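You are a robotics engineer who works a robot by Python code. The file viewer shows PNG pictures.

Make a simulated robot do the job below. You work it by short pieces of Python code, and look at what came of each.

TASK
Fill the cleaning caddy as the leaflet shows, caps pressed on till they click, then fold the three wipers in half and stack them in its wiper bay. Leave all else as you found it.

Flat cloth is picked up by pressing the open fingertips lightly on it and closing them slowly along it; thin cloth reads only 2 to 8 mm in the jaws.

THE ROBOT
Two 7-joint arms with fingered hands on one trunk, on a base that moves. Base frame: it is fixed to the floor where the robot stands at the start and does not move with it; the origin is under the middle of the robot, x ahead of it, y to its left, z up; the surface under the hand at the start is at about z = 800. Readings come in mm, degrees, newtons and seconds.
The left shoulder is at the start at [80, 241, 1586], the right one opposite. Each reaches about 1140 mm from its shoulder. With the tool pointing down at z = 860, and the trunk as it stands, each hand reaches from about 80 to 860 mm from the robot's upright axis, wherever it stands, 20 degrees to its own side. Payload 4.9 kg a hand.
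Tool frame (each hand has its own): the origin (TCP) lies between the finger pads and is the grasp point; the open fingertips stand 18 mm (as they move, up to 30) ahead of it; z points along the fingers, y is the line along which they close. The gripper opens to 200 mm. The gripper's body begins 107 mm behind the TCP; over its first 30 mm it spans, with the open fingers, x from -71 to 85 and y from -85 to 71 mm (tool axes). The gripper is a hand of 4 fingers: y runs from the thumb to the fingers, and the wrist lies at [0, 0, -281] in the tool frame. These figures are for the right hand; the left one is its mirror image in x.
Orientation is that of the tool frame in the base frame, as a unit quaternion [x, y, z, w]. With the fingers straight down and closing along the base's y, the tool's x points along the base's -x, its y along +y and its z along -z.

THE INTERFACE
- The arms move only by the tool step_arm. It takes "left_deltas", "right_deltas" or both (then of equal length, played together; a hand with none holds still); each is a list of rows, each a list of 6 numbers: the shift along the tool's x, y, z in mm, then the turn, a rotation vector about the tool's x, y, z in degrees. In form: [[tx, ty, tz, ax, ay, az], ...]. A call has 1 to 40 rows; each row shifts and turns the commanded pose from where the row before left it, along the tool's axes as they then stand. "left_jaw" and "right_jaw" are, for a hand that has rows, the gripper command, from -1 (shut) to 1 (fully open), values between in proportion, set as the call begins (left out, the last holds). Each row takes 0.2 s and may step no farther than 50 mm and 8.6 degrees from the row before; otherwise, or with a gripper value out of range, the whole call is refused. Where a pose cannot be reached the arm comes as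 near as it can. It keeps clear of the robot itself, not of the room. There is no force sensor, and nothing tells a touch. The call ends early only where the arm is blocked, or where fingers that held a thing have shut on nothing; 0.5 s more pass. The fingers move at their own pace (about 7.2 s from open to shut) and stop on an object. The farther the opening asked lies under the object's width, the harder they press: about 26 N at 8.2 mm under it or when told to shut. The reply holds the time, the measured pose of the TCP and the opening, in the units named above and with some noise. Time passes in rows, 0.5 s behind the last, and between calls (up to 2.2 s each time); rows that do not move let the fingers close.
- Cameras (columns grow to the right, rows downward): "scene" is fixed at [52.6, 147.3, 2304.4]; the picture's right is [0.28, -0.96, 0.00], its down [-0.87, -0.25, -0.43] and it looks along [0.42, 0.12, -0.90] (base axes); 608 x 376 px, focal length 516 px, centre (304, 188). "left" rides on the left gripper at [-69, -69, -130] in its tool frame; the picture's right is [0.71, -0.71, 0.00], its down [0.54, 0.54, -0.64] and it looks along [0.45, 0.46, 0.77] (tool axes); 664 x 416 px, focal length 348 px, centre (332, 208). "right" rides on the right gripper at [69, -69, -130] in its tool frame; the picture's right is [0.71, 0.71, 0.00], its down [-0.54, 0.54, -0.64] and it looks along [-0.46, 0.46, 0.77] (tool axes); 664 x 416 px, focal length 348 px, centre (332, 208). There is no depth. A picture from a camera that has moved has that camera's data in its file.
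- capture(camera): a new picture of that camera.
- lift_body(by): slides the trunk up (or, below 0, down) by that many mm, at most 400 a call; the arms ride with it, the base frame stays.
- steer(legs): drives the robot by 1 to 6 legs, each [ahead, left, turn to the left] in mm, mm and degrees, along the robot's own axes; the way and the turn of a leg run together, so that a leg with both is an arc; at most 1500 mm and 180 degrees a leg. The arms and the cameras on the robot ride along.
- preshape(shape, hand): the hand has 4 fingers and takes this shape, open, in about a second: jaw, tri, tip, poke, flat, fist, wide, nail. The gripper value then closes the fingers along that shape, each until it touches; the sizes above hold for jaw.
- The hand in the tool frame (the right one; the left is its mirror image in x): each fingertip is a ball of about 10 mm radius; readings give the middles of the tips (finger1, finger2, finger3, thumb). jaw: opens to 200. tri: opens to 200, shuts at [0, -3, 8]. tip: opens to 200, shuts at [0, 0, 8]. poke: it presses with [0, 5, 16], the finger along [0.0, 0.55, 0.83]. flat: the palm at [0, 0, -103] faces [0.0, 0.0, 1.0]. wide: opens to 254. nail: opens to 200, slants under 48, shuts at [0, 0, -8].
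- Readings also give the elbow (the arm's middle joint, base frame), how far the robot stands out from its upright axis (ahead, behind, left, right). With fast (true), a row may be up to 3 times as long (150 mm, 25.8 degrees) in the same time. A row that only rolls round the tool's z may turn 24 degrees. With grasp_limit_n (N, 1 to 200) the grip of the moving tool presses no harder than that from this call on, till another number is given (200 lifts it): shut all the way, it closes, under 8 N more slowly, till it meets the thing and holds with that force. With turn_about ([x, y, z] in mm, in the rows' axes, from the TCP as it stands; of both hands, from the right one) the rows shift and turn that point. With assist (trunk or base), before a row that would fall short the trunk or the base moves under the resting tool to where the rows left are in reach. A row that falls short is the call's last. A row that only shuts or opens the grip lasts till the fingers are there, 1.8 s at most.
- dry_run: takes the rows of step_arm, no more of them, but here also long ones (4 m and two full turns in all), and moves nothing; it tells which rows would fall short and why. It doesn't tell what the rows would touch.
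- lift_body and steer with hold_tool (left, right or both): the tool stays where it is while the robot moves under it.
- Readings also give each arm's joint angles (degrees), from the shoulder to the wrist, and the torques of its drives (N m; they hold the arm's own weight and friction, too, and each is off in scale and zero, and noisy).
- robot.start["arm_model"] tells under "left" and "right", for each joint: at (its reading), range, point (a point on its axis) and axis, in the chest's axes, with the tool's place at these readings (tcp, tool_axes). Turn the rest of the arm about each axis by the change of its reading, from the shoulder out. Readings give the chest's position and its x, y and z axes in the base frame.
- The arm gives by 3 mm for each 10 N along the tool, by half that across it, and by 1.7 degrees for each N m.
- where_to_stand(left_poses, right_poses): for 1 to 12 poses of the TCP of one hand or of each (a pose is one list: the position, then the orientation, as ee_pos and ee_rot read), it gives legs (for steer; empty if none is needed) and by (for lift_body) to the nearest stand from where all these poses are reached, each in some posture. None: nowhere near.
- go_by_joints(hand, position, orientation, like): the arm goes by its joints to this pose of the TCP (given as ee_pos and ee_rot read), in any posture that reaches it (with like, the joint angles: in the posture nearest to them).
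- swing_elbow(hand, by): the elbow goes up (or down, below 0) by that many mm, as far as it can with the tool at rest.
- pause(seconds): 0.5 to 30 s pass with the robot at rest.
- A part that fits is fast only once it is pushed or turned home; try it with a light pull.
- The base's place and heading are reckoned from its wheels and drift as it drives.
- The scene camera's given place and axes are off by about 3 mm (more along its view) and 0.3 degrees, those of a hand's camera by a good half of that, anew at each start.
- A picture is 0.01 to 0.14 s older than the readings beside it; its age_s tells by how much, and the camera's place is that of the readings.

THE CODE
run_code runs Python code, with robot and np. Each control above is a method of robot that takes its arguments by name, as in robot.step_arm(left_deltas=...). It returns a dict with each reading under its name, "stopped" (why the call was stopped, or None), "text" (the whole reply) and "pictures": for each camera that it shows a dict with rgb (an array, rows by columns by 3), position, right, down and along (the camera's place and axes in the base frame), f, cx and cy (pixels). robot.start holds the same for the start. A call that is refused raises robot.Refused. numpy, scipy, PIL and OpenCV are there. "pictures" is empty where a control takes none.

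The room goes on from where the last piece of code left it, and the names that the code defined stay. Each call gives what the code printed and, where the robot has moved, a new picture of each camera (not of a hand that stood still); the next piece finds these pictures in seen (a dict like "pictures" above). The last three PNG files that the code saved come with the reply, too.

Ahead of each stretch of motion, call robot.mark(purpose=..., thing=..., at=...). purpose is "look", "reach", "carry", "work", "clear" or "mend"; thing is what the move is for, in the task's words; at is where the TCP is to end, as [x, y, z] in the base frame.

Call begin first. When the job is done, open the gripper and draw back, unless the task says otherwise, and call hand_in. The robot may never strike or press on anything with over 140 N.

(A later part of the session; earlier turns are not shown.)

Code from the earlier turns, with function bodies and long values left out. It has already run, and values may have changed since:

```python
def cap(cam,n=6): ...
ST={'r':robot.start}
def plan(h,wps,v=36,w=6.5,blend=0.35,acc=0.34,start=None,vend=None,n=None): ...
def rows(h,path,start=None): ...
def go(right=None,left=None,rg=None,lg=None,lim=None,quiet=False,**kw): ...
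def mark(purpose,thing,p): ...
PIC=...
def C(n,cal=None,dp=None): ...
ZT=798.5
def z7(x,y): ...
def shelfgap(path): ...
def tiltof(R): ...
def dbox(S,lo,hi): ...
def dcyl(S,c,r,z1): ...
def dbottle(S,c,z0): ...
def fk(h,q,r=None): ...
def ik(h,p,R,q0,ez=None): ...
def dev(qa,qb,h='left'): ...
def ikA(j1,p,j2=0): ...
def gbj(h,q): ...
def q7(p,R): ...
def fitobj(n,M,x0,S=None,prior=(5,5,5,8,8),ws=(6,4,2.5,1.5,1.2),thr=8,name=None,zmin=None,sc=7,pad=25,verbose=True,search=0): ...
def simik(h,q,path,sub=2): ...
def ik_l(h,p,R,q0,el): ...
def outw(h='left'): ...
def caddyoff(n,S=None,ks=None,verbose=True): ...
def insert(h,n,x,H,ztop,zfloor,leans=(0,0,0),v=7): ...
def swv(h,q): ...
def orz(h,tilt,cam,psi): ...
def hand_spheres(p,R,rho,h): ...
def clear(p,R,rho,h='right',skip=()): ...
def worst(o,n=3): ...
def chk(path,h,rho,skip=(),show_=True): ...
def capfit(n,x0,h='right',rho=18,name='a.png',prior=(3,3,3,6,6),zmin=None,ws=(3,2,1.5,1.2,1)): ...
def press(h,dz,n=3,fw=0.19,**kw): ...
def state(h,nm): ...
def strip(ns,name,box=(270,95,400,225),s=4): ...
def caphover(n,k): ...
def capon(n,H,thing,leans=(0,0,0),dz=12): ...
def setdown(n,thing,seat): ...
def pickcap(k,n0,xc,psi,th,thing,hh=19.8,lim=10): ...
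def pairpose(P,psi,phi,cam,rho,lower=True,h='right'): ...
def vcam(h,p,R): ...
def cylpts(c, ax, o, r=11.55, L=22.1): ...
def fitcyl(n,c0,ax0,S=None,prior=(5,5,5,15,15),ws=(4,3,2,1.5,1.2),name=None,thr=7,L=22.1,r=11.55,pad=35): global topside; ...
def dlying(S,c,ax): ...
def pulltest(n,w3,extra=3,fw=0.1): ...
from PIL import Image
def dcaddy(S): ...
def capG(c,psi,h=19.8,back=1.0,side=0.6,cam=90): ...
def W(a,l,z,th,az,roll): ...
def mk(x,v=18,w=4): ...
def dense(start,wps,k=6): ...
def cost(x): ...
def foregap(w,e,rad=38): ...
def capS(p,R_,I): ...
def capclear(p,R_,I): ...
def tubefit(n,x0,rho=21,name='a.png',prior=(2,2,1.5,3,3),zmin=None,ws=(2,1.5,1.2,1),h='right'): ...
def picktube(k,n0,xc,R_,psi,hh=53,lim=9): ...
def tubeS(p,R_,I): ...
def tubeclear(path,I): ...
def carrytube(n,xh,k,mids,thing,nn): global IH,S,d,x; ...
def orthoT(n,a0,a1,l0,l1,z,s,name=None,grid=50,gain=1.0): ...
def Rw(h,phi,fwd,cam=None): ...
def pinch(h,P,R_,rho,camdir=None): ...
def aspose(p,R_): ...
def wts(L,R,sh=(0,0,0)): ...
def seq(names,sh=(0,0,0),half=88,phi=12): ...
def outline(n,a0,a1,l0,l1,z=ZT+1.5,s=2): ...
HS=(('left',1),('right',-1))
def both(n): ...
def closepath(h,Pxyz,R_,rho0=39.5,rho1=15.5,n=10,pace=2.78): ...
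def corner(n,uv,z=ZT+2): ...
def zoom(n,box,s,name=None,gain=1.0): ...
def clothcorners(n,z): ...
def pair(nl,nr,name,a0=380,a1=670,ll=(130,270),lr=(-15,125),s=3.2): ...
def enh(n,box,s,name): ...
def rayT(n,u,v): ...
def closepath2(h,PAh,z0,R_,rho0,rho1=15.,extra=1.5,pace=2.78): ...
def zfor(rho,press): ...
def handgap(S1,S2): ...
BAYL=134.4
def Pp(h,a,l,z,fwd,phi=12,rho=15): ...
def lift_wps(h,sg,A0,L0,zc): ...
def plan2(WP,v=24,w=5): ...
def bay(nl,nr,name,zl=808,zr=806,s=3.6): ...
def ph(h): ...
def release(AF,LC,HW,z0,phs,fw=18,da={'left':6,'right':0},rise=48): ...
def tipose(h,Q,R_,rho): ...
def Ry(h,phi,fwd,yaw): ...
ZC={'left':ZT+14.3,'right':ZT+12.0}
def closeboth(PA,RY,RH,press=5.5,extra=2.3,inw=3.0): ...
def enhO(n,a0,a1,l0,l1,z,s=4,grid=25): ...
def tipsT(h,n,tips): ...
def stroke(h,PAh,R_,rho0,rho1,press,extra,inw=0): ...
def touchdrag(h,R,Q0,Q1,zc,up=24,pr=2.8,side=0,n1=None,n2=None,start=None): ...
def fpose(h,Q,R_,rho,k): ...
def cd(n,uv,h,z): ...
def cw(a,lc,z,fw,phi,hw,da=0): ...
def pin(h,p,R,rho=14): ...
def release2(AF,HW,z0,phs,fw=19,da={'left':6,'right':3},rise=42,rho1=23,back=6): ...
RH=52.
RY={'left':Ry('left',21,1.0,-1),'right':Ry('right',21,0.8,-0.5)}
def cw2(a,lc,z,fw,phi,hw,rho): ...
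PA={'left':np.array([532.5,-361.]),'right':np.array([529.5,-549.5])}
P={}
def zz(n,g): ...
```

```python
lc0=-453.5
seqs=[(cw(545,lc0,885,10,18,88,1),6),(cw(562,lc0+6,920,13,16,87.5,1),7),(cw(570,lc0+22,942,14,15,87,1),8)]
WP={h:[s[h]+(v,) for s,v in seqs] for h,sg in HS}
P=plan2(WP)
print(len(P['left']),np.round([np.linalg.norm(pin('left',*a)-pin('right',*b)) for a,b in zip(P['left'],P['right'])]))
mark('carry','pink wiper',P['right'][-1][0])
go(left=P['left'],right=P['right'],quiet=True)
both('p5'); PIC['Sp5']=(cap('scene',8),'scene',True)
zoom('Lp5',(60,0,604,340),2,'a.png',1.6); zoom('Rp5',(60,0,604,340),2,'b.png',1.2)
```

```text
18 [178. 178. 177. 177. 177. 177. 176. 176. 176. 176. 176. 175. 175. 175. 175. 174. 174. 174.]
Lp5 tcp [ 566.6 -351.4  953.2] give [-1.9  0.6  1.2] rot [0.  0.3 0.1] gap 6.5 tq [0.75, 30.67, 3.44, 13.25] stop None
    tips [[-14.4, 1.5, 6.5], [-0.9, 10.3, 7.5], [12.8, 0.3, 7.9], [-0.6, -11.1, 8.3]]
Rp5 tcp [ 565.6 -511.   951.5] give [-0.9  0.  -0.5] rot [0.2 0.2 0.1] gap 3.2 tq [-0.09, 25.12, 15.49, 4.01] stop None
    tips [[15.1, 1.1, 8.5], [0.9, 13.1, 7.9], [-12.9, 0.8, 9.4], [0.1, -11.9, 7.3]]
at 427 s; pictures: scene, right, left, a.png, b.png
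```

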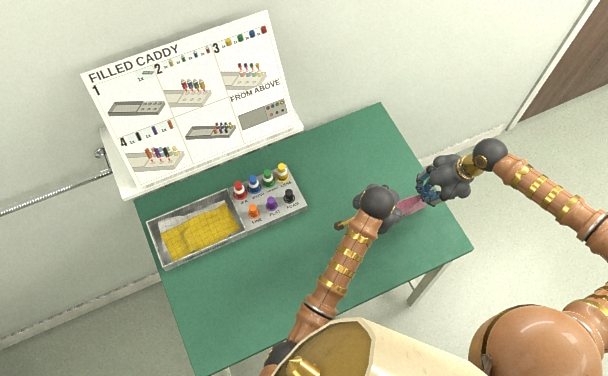

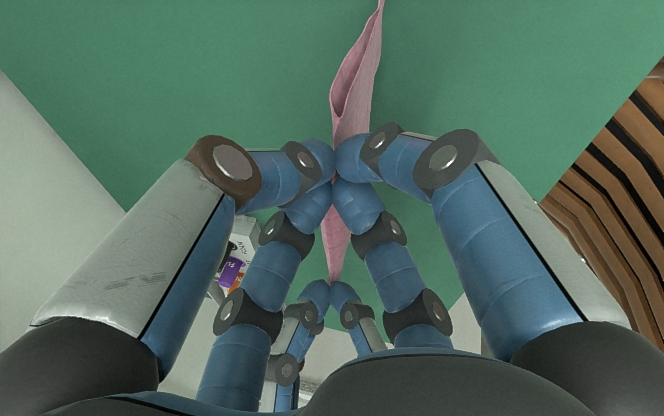

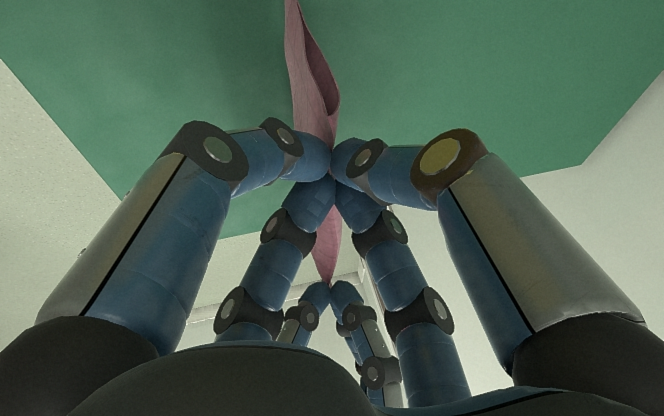

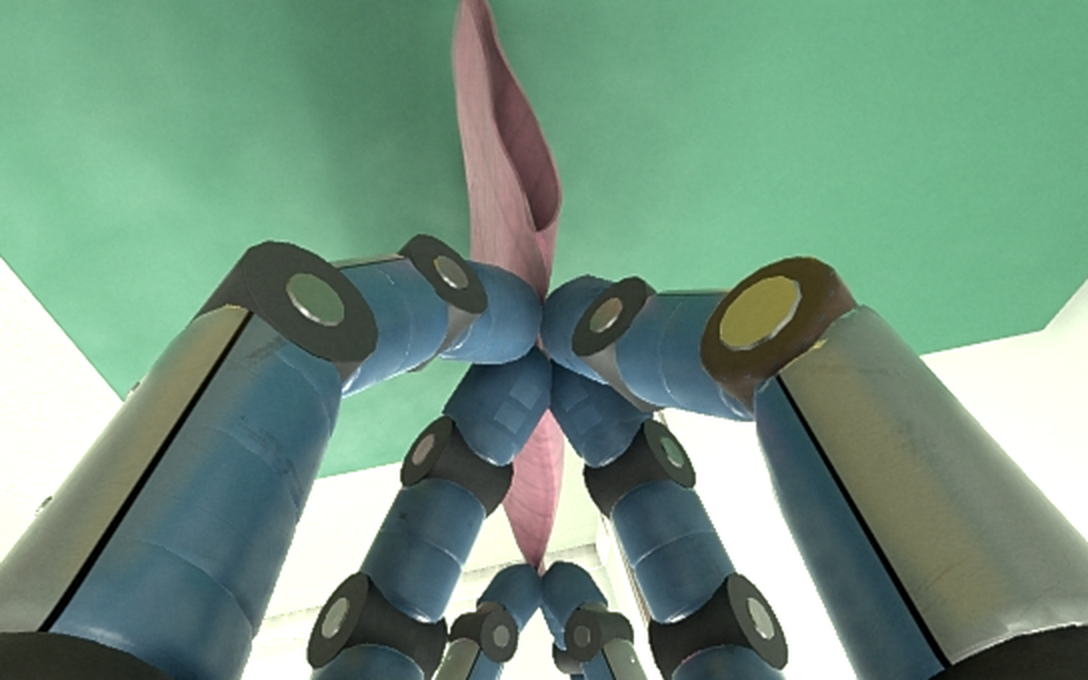

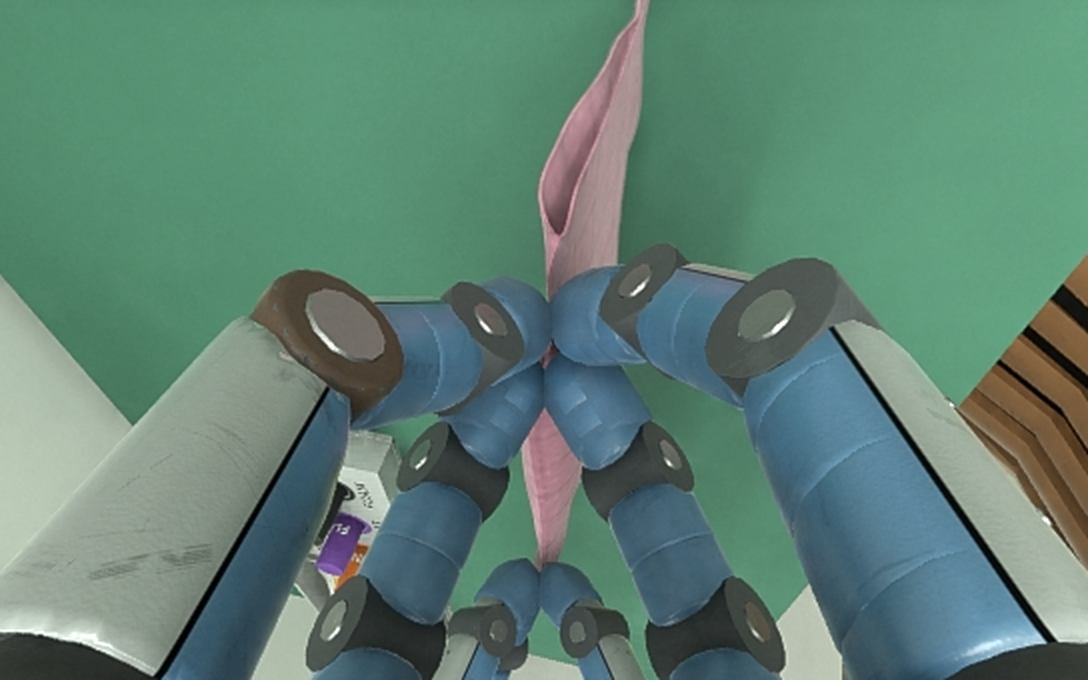

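```python
seqs=[(cw(580,-330,944,15,13,86.5,1),22),(cw(600,-20,944,17,9,86,0),26),(cw(622,100,942,17,8,86),22),(cw(652,BAYL,934,16,8,85.5),15)]
WP={h:[s[h]+(v,) for s,v in seqs] for h,sg in HS}
P=plan2(WP)
seq2=[(cw(682,BAYL,908,15,8,85.5),14),(cw(720,BAYL,877,15,8,85.5),14),(cw(766,BAYL,862,17,8,85.5),13),(cw(808,BAYL,849,20,8,85,1),10),(cw(843,BAYL,837,22,8,85,1),7)]
n2=22
P2={h:plan(h,[s[h]+(v,) for s,v in seq2],start=P[h][-1],n=n2) for h,sg in HS}
print(len(P['left']))
for h,sg in HS: chk(P[h],h,14); chk(P2[h],h,14); chk([Pp(h,843,BAYL+sg*85,839,22,8,23),Pp(h,843,BAYL+sg*85,858,24,8,23),Pp(h,830,BAYL+sg*85,878,25,8,23)],h,23)
print(np.round([np.linalg.norm(pin('left',*a)-pin('right',*b)) for a,b in zip(P['left']+P2['left'],P['right']+P2['right'])])[::3])
r=robot.dry_run(left_deltas=rows('left',P['left']+P2['left'][2::3]),right_deltas=rows('right',P['right']+P2['right'][2::3])); print(r['text'][:200])
```

```text
28
28 rows; least clearances [('caddy', 103.5, 27), ('table', 122.8, 27), ('shelf', 147.0, 27), ('tO', 152.9, 12), ('tP', 155.7, 10), ('tK', 158.8, 8)]
22 rows; least clearances [('caddy', 8.1, 21), ('table', 24.8, 21), ('shelf', 31.0, 21), ('wall', 117.6, 21), ('hR', 180.0, 18), ('tO', 191.2, 18)]
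3 rows; least clearances [('caddy', 5.9, 0), ('table', 24.4, 0), ('shelf', 27.0, 1), ('wall', 115.5, 0), ('hR', 171.3, 0), ('tO', 181.7, 0)]
28 rows; least clearances [('caddy', 103.5, 27), ('tO', 118.7, 27), ('table', 122.8, 27), ('tP', 142.0, 19), ('shelf', 147.0, 27), ('tK', 149.3, 16)]
22 rows; least clearances [('caddy', 9.8, 21), ('hR', 15.7, 17), ('table', 24.8, 21), ('tO', 25.0, 17), ('shelf', 33.0, 20), ('hB', 57.2, 21)]
3 rows; least clearances [('caddy', 5.9, 0), ('hR', 23.9, 0), ('table', 24.4, 0), ('shelf', 27.0, 1), ('tO', 30.0, 0), ('hB', 60.2, 0)]
[174. 174. 174. 173. 173. 173. 172. 172. 171. 171. 171. 171. 171. 171. 170. 170. 170.]
every row is in reach
left fingertips at the last pose, as now bent (base frame): [[495.0, 701.0, 835.0], [507.0, 690.0, 839.0], [521.0, 698.0, 844.0], [510.0, 711.0, 842.0]]
right fingertips at the l
at 427 s; pictures: scene
```

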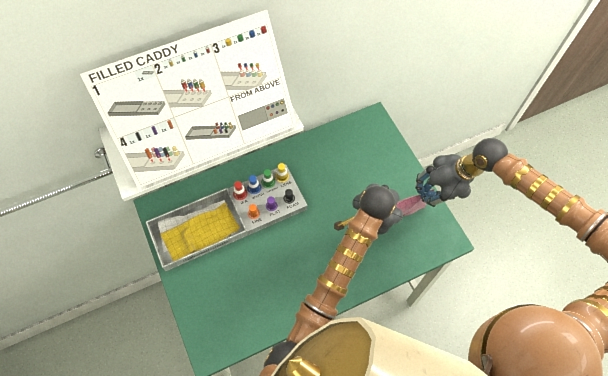

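```python
mark('carry','pink wiper',P['right'][-1][0])
go(left=P['left'],right=P['right'],quiet=True)
both('p6')
```

```text
Lp6 tcp [646.  212.5 944. ] give [-3.5  1.3  1. ] rot [ 0.1 -0.4  0.1] gap 6.5 tq [0.94, 18.17, 1.49, 13.23] stop None
    tips [[-14.4, 1.5, 6.5], [-0.9, 10.3, 7.5], [12.8, 0.3, 7.9], [-0.6, -11.1, 8.3]]
Rp6 tcp [649.6  57.6 943.7] give [0.2 0.  0.7] rot [ 0.1 -0.3  0.1] gap 3.2 tq [0.63, 23.5, 13.96, 7.55] stop None
    tips [[15.1, 1.1, 8.5], [0.9, 13.1, 7.9], [-12.9, 0.8, 9.4], [0.1, -11.9, 7.3]]
at 434 s; pictures: scene, right, left
```

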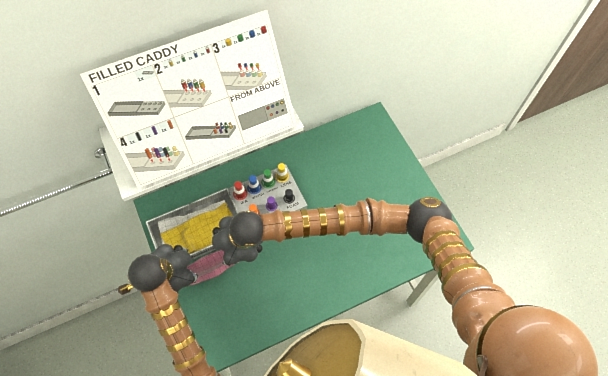

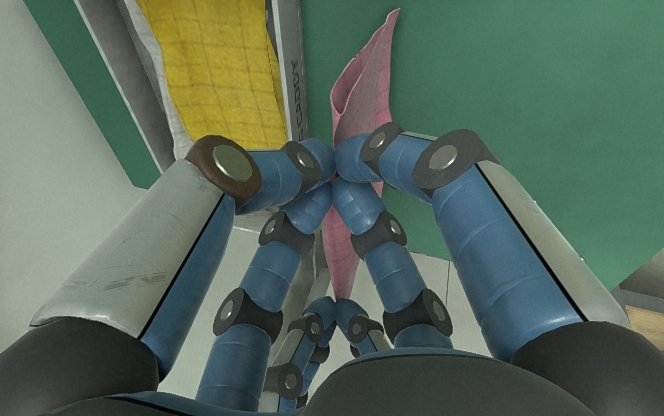

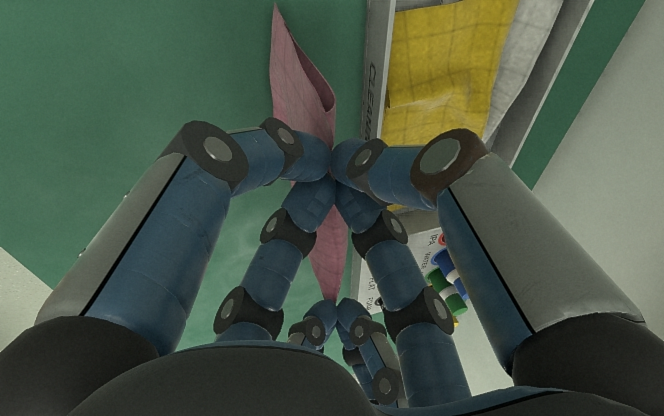

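```python
mark('carry','pink wiper',P2['right'][-1][0])
go(left=P2['left'],right=P2['right'],quiet=True)
both('p7'); PIC['Sp7']=(cap('scene',8),'scene',True)
bay('Lp7','Rp7','a.png',zl=814,zr=812)
Image.fromarray(orthoT('Sp7',680,900,-30,290,812,4,gain=1.2,grid=25)).save('b.png')
```

```text
Lp7 tcp [837.7 212.  846.5] give [-2.8  1.3  0.9] rot [0.1 0.2 0. ] gap 6.5 tq [0.86, 27.49, 1.09, 14.76] stop None
    tips [[-14.4, 1.5, 6.5], [-0.9, 10.3, 7.5], [12.8, 0.3, 7.9], [-0.6, -11.1, 8.3]]
Rp7 tcp [839.5  57.4 846.7] give [ 1.  -0.7  1.1] rot [ 0.1 -0.2  0. ] gap 3.2 tq [1.44, 32.81, 11.78, 5.77] stop None
    tips [[14.3, 0.5, 8.3], [0.9, 13.1, 7.9], [-12.9, 0.8, 9.4], [0.1, -11.9, 7.3]]
at 439 s; pictures: scene, right, left, a.png, b.png
```

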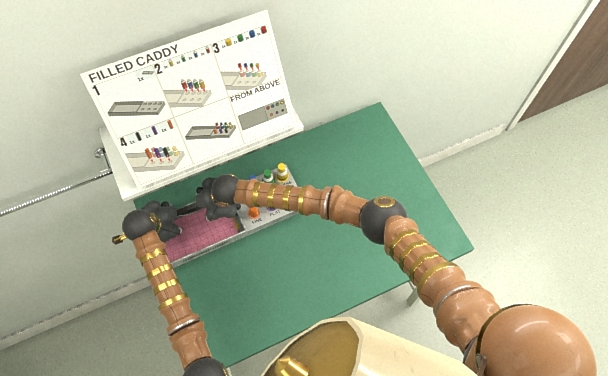

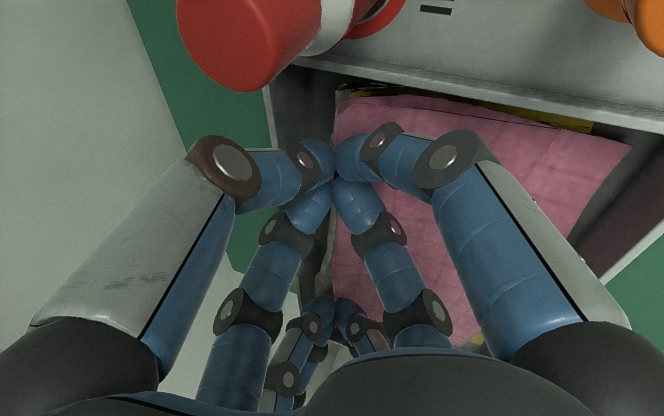

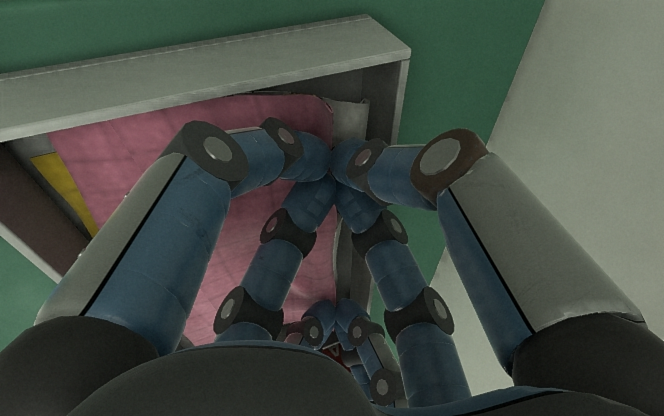

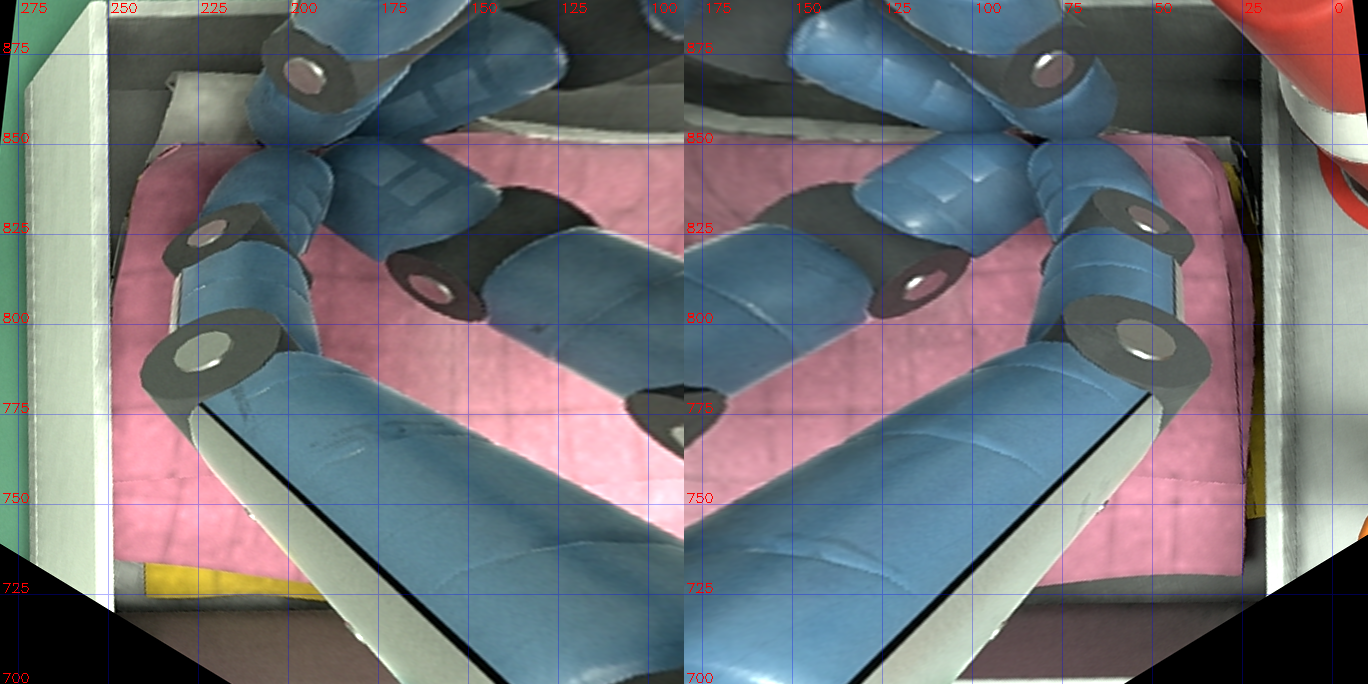

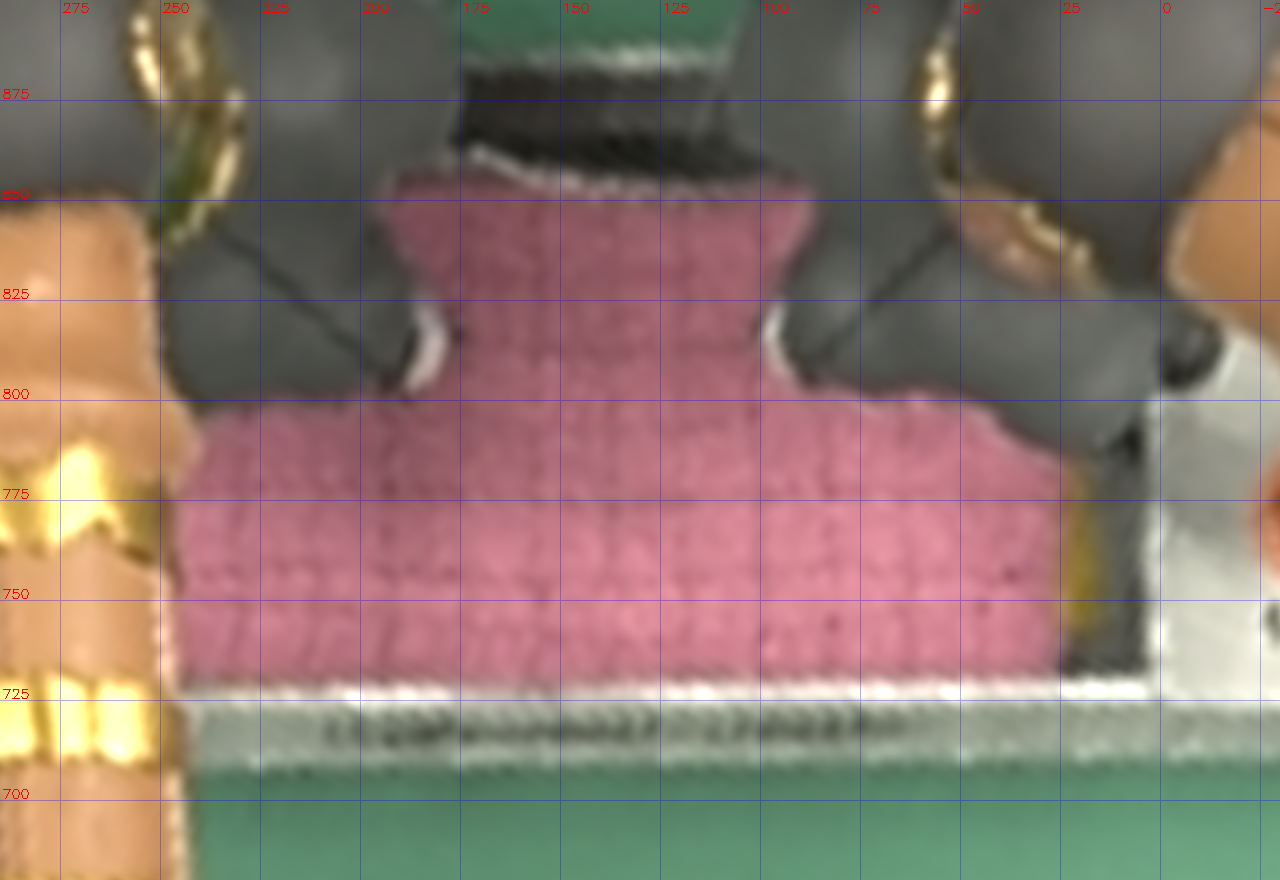

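```python
P={}
for h,sg in HS:
    a0=843+(1 if h=='left' else -1)
    P[h]=[Pp(h,a0+0.3*(i+1),BAYL+sg*85,837+0.7*(i+1),22,8,rho=min(23,14+2.8*(i+1))) for i in range(4)]
    P[h]+=plan(h,[Pp(h,a0+3,BAYL+sg*84,858,24,8,23)+(7,),Pp(h,a0-8,BAYL+sg*80,868,22,8,23)+(9,),Pp(h,824,BAYL+sg*76,866,19,8,23)+(9,)],start=P[h][-1],n=7)
    chk(P[h],h,23)
print(min(handgap(hand_spheres(*a,23,'left'),hand_spheres(*b,23,'right')) for a,b in zip(P['left'],P['right'])))
mark('clear','pink wiper',P['right'][-1][0])
go(left=P['left'],right=P['right'],lg=26,rg=26,quiet=True)
both('p8'); PIC['Sp8']=(cap('scene',8),'scene',True)
bay('Lp8','Rp8','a.png',zl=814,zr=812)
zoom('Lp8',(20,0,540,340),2,'b.png',1.8); zoom('Rp8',(140,0,660,340),2,'c.png',1.4)
```

```text
11 rows; least clearances [('caddy', 3.7, 0), ('shelf', 16.0, 9), ('table', 22.5, 0), ('wall', 113.3, 3), ('hR', 166.3, 10), ('tO', 175.6, 10)]
11 rows; least clearances [('caddy', 5.5, 0), ('shelf', 16.0, 10), ('hR', 19.6, 0), ('table', 22.5, 0), ('tO', 25.4, 0), ('hB', 58.2, 0)]
18.559551870684885
Lp8 tcp [817.6 196.8 876.9] give [-3.1  1.3  1.3] rot [-0.  -0.2  0.2] gap 25.9 tq [1.25, 28.64, 0.88, 14.0] stop None
    tips [[-22.4, -0.6, 7.1], [-0.3, 24.0, 7.8], [22.7, -0.1, 7.6], [-0.1, -22.4, 8.3]]
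Rp8 tcp [821.   72.5 876.6] give [ 0.3 -0.9  1. ] rot [-0.  -0.2 -0.1] gap 25.0 tq [0.61, 32.36, 12.69, 5.49] stop None
    tips [[22.3, 0.3, 8.3], [-0.1, 21.9, 7.9], [-21.8, 0.0, 8.3], [0.0, -21.3, 8.2]]
at 441 s; pictures: scene, right, left, a.png, b.png, c.png
```

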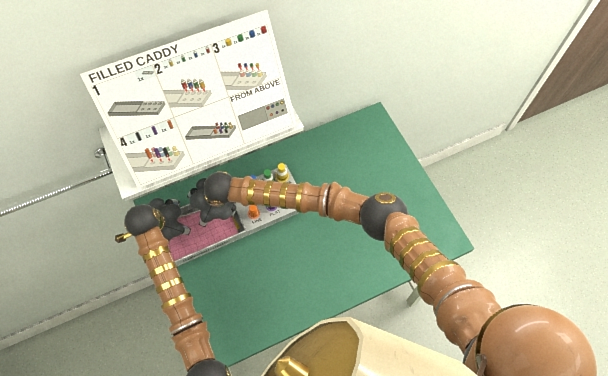

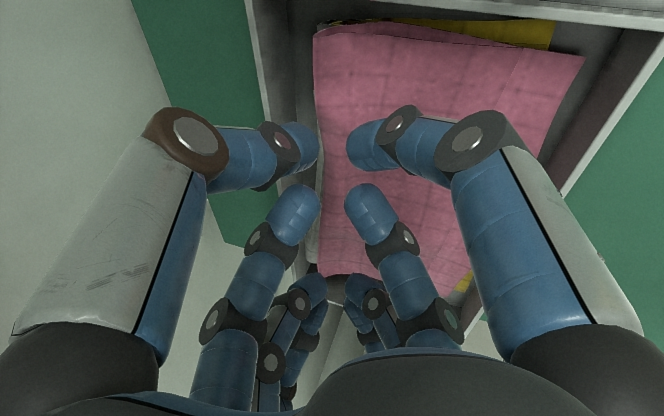

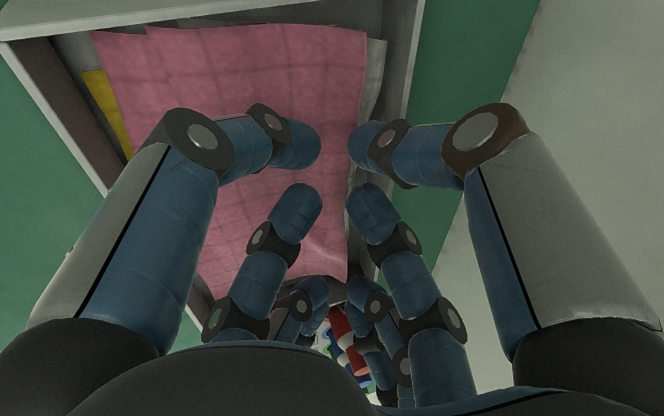

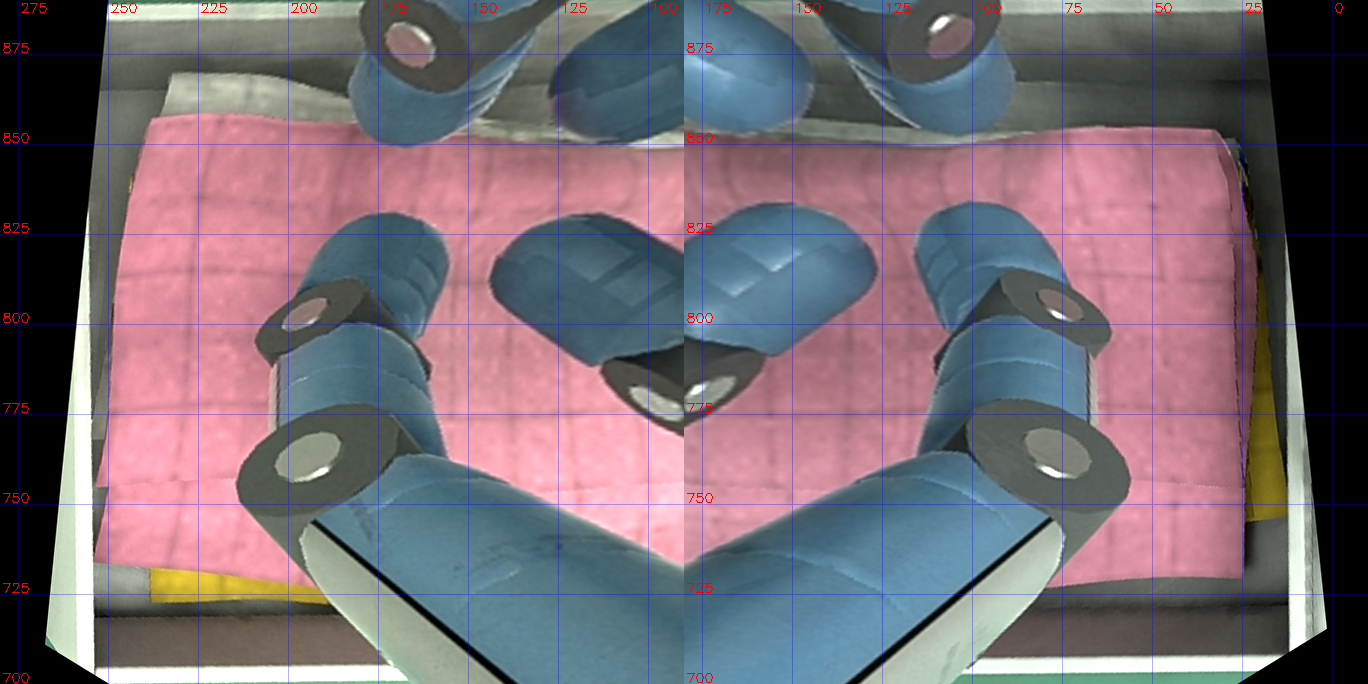

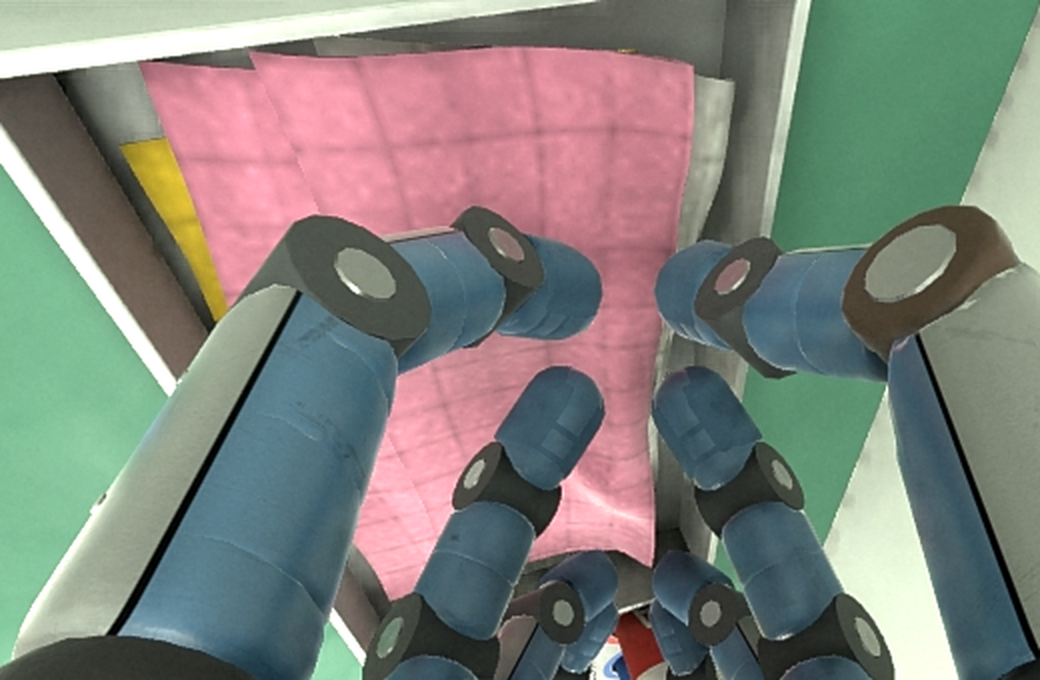

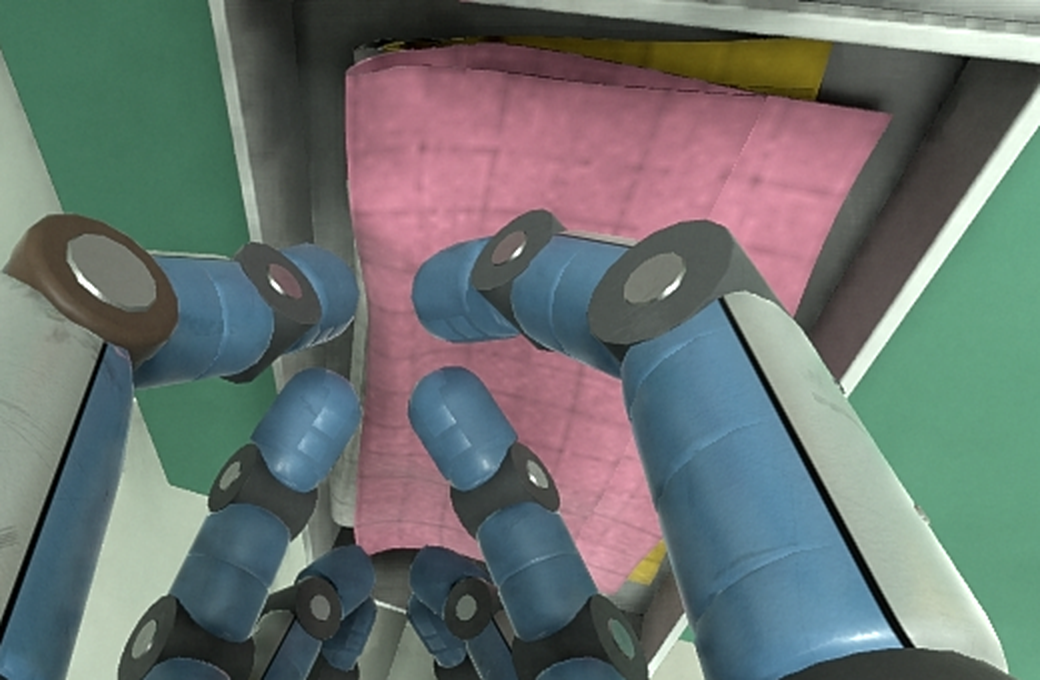

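```python
RF={'left':Ry('left',8,17,0),'right':Ry('right',8,17,0)}
Q0={'left':np.array([809.,213,820.3]),'right':np.array([808.,56,818.])}
P={h:plan(h,[tipose(h,Q0[h]+[0,0,16],RF[h],23)+(12,),tipose(h,Q0[h],RF[h],23)+(6,)],n=7) for h,sg in HS}
for h,sg in HS: chk(P[h],h,23); chk([tipose(h,Q0[h]+[-25,0,-1.5],RF[h],23)],h,23)
print(min(handgap(hand_spheres(*a,23,'left'),hand_spheres(*b,23,'right')) for a,b in zip(P['left'],P['right'])))
mark('work','pink wiper',P['right'][-1][0])
go(left=P['left'],right=P['right'],quiet=True)
both('p9')
for h in ('left','right'): print(tipsT(h,h[0].upper()+'p9',ST['r'][h+'_fingertips']).round(1))
```

```text
7 rows; least clearances [('caddy', 11.8, 6), ('table', 11.8, 6), ('shelf', 16.0, 0), ('wall', 128.5, 3), ('hR', 161.6, 6), ('tO', 174.7, 5)]
1 rows; least clearances [('table', 10.3, 0), ('caddy', 10.9, 0), ('shelf', 49.0, 0), ('wall', 153.5, 0), ('hR', 162.0, 0), ('tO', 176.3, 0)]
7 rows; least clearances [('table', 9.5, 6), ('caddy', 10.6, 6), ('shelf', 16.0, 0), ('hR', 22.2, 6), ('tO', 33.5, 6), ('hB', 56.3, 6)]
1 rows; least clearances [('table', 8.0, 0), ('caddy', 9.8, 0), ('hR', 24.8, 0), ('tO', 38.7, 0), ('shelf', 52.0, 0), ('tP', 62.9, 0)]
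19.20906749168337
Lp9 tcp [818.7 198.5 836.2] give [-2.9  0.5  1.4] rot [-0.  -0.2  0.1] gap 25.9 tq [1.32, 27.91, 0.82, 14.69] stop None
    tips [[-22.4, -0.6, 7.1], [-0.1, 22.3, 7.7], [22.7, -0.1, 7.6], [-0.1, -22.4, 8.3]]
Rp9 tcp [821.1  70.5 832.9] give [ 0.6 -0.5  0.4] rot [ 0.1 -0.1 -0. ] gap 25.0 tq [0.44, 32.52, 11.19, 6.11] stop None
    tips [[22.3, 0.3, 8.3], [-0.1, 21.9, 7.9], [-21.8, 0.0, 8.3], [0.0, -21.3, 8.2]]
[[806.7 213.6 822.8]
 [805.2 181.9 826.4]
 [835.7 181.7 835.9]
 [836.8 213.2 830.9]]
[[808.9  56.2 818.3]
 [808.1  87.  823. ]
 [837.7  86.9 831.7]
 [838.5  56.7 827.5]]
at 443 s; pictures: scene, right, left
```

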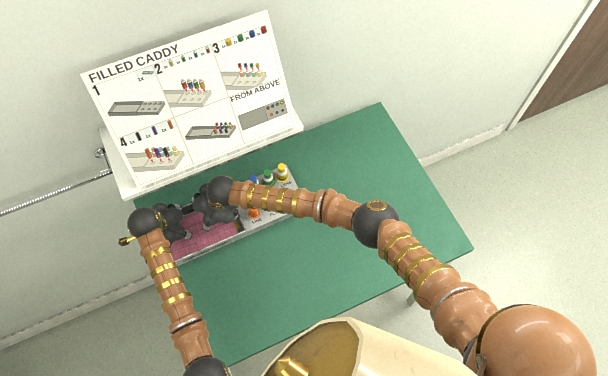

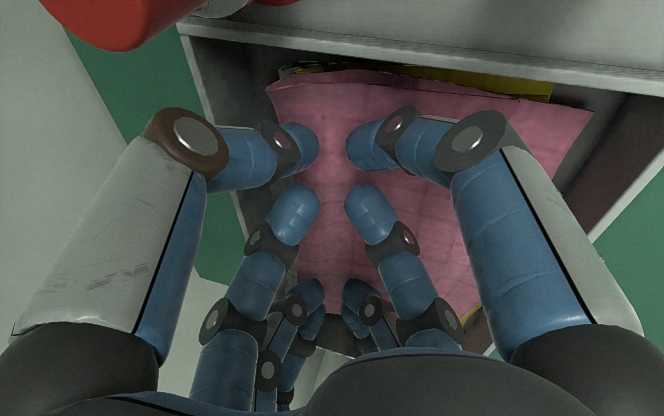

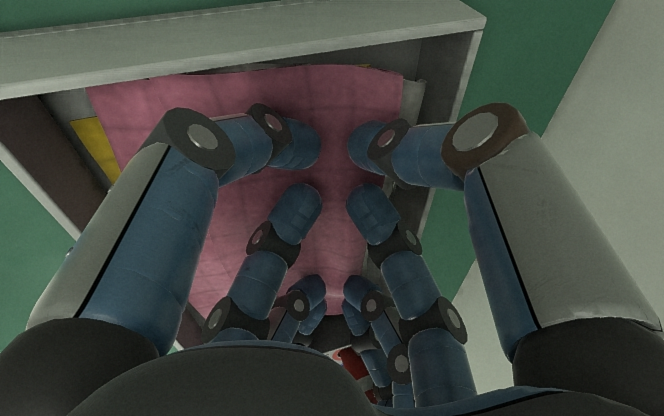

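```python
dz={'left':-2.0,'right':-0.6}; da={'left':-21.5,'right':-24}
P={}
for h,sg in HS:
    g=[tipose(h,Q0[h]+[0,0,dz[h]],RF[h],23)]
    P[h]=g+plan(h,[tipose(h,Q0[h]+[da[h],0,dz[h]],RF[h],23)],start=g[-1],n=8)
mark('work','pink wiper',P['right'][-1][0])
go(left=P['left'],right=P['right'],quiet=True)
both('p10'); PIC['Sp10']=(cap('scene',8),'scene',True)
bay('Lp10','Rp10','a.png',zl=812,zr=810)
zoom('Lp10',(40,30,520,300),2,'b.png',1.9); zoom('Rp10',(200,30,660,300),2,'c.png',1.5)
```

```text
Lp10 tcp [797.4 199.2 834.5] give [-2.6  1.2  1.7] rot [-0.  -0.2  0.1] gap 26.3 tq [0.66, 25.12, 1.77, 13.07] stop None
    tips [[-22.4, -0.6, 7.1], [-0.1, 22.3, 7.7], [22.7, -0.1, 7.6], [-0.1, -22.4, 8.3]]
Rp10 tcp [797.4  70.4 832.4] give [ 0.8 -0.6  0.5] rot [ 0.2 -0.1 -0. ] gap 25.1 tq [0.76, 31.21, 11.67, 6.38] stop None
    tips [[22.4, -0.1, 7.7], [-0.1, 21.9, 7.9], [-21.8, 0.0, 8.3], [0.0, -21.3, 8.2]]
at 445 s; pictures: scene, right, left, a.png, b.png, c.png
```

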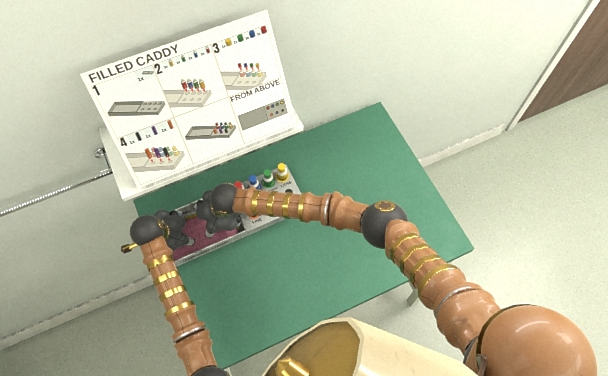

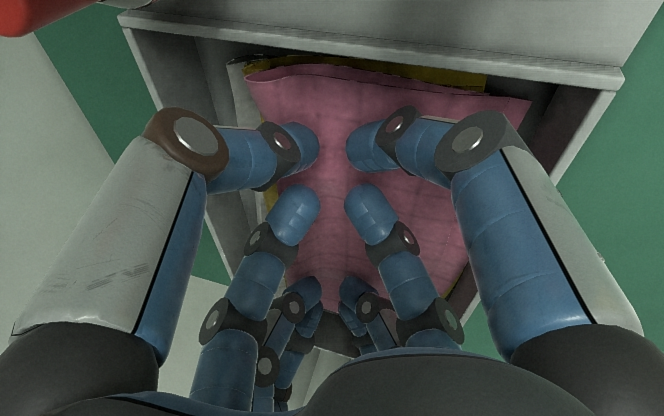

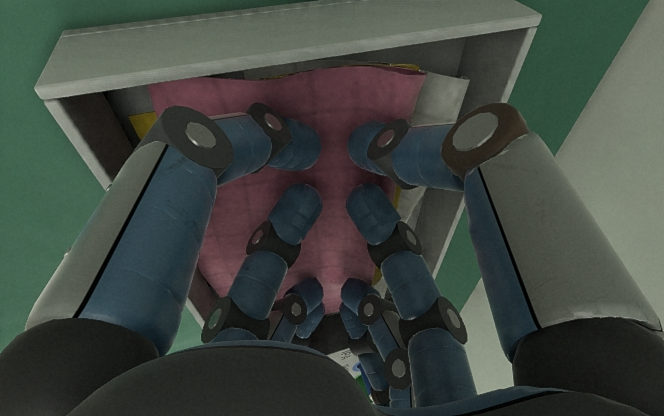

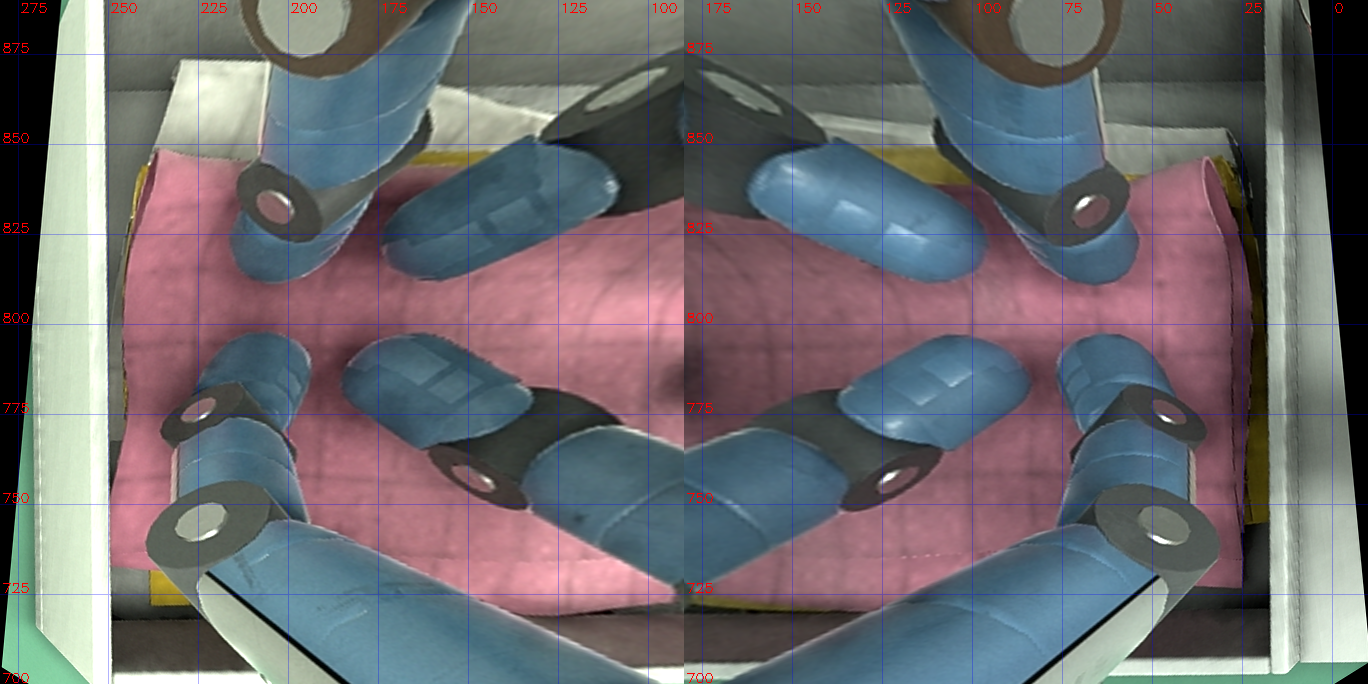

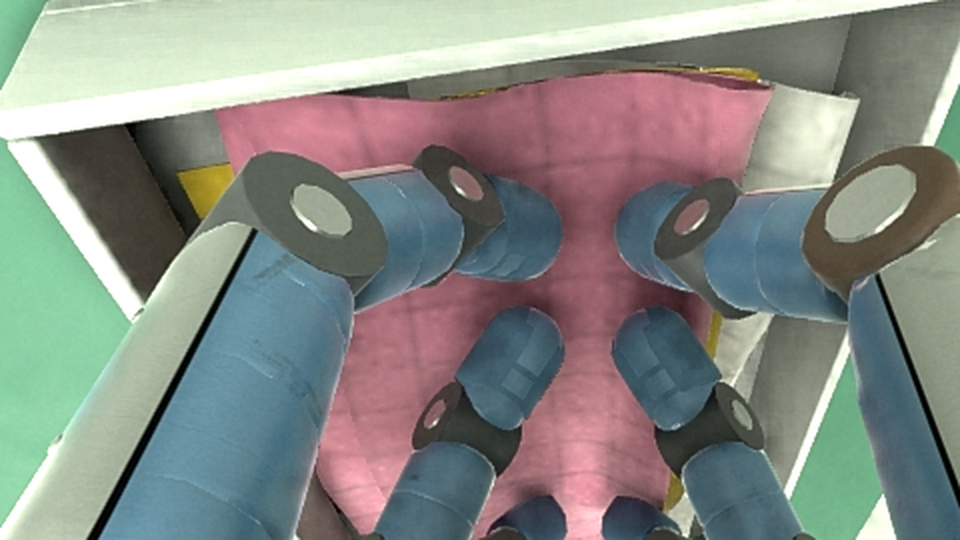

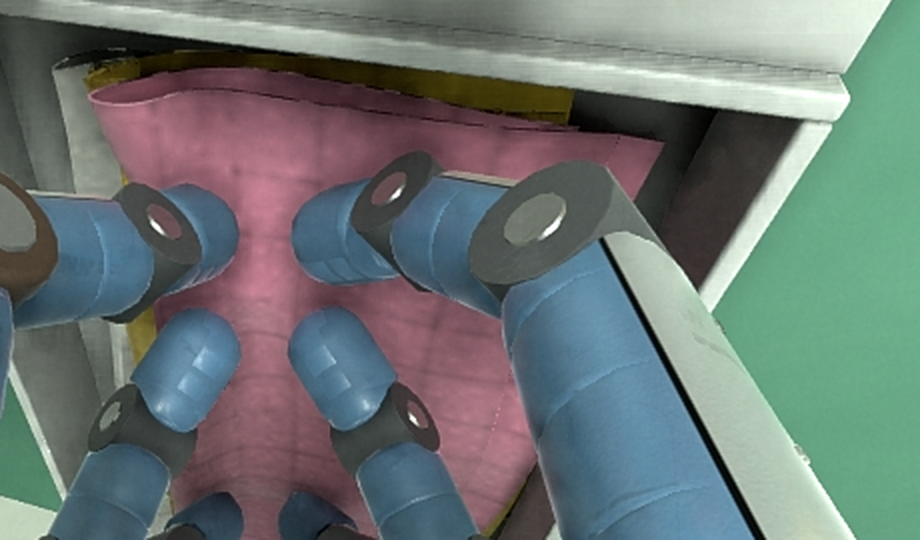

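```python
da2={'left':-26,'right':-32}
P={}
for h,sg in HS:
    q=Q0[h]+[da2[h],0,dz[h]]
    g=plan(h,[tipose(h,q,RF[h],23)],n=3); g+=[g[-1]]
    e=plan(h,[tipose(h,q+[1,0,18],RF[h],23)+(8,),tipose(h,q+[-4,sg*2,58],RF[h],23)+(14,),tipose(h,q+[-45,sg*8,88],Ry(h,9,17,0),23)+(18,)],start=g[-1],n=9)
    P[h]=g+e; chk(P[h],h,23)
ok=min(min(v for k,v in clear(*a,23,h,()).items() if k!='table') for h in P for a in P[h]); print(ok)
if ok>2.5:
    mark('work','pink wiper',P['right'][3][0])
    go(left=P['left'][:4],right=P['right'][:4],quiet=True)
    mark('clear','pink wiper',P['right'][-1][0])
    go(left=P['left'][4:],right=P['right'][4:],quiet=True)
    both('p11'); PIC['Sp11']=(cap('scene',8),'scene',True)
    bay('Lp11','Rp11','a.png',zl=812,zr=810)
    zoom('Lp11',(220,0,620,260),3,'b.png',1.7); zoom('Rp11',(100,0,500,260),3,'c.png',1.3)
```

```text
13 rows; least clearances [('table', 9.8, 0), ('caddy', 10.6, 0), ('shelf', 32.0, 8), ('wall', 151.1, 0), ('hR', 161.7, 0), ('tO', 176.0, 0)]
13 rows; least clearances [('table', 8.9, 0), ('caddy', 9.2, 2), ('hR', 25.2, 0), ('shelf', 39.0, 8), ('tO', 39.1, 0), ('tP', 63.7, 0)]
9.24259811511904
Lp11 tcp [747.5 207.6 922.6] give [-3.   1.4  1.5] rot [ 0.1 -0.1  0. ] gap 26.3 tq [0.44, 24.59, 1.33, 13.29] stop None
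    tips [[-23.2, 0.7, 7.7], [0.0, 22.7, 8.1], [22.7, -0.1, 7.6], [-0.1, -22.4, 8.3]]
Rp11 tcp [743.8  62.1 920.1] give [ 0.3 -0.8 -0. ] rot [-0.2 -0.1 -0.3] gap 25.1 tq [0.34, 28.75, 14.23, 6.61] stop None
    tips [[23.0, -0.5, 7.7], [-0.1, 21.9, 7.9], [-21.8, 0.0, 8.3], [0.0, -21.3, 8.2]]
at 449 s; pictures: scene, right, left, a.png, b.png, c.png
```

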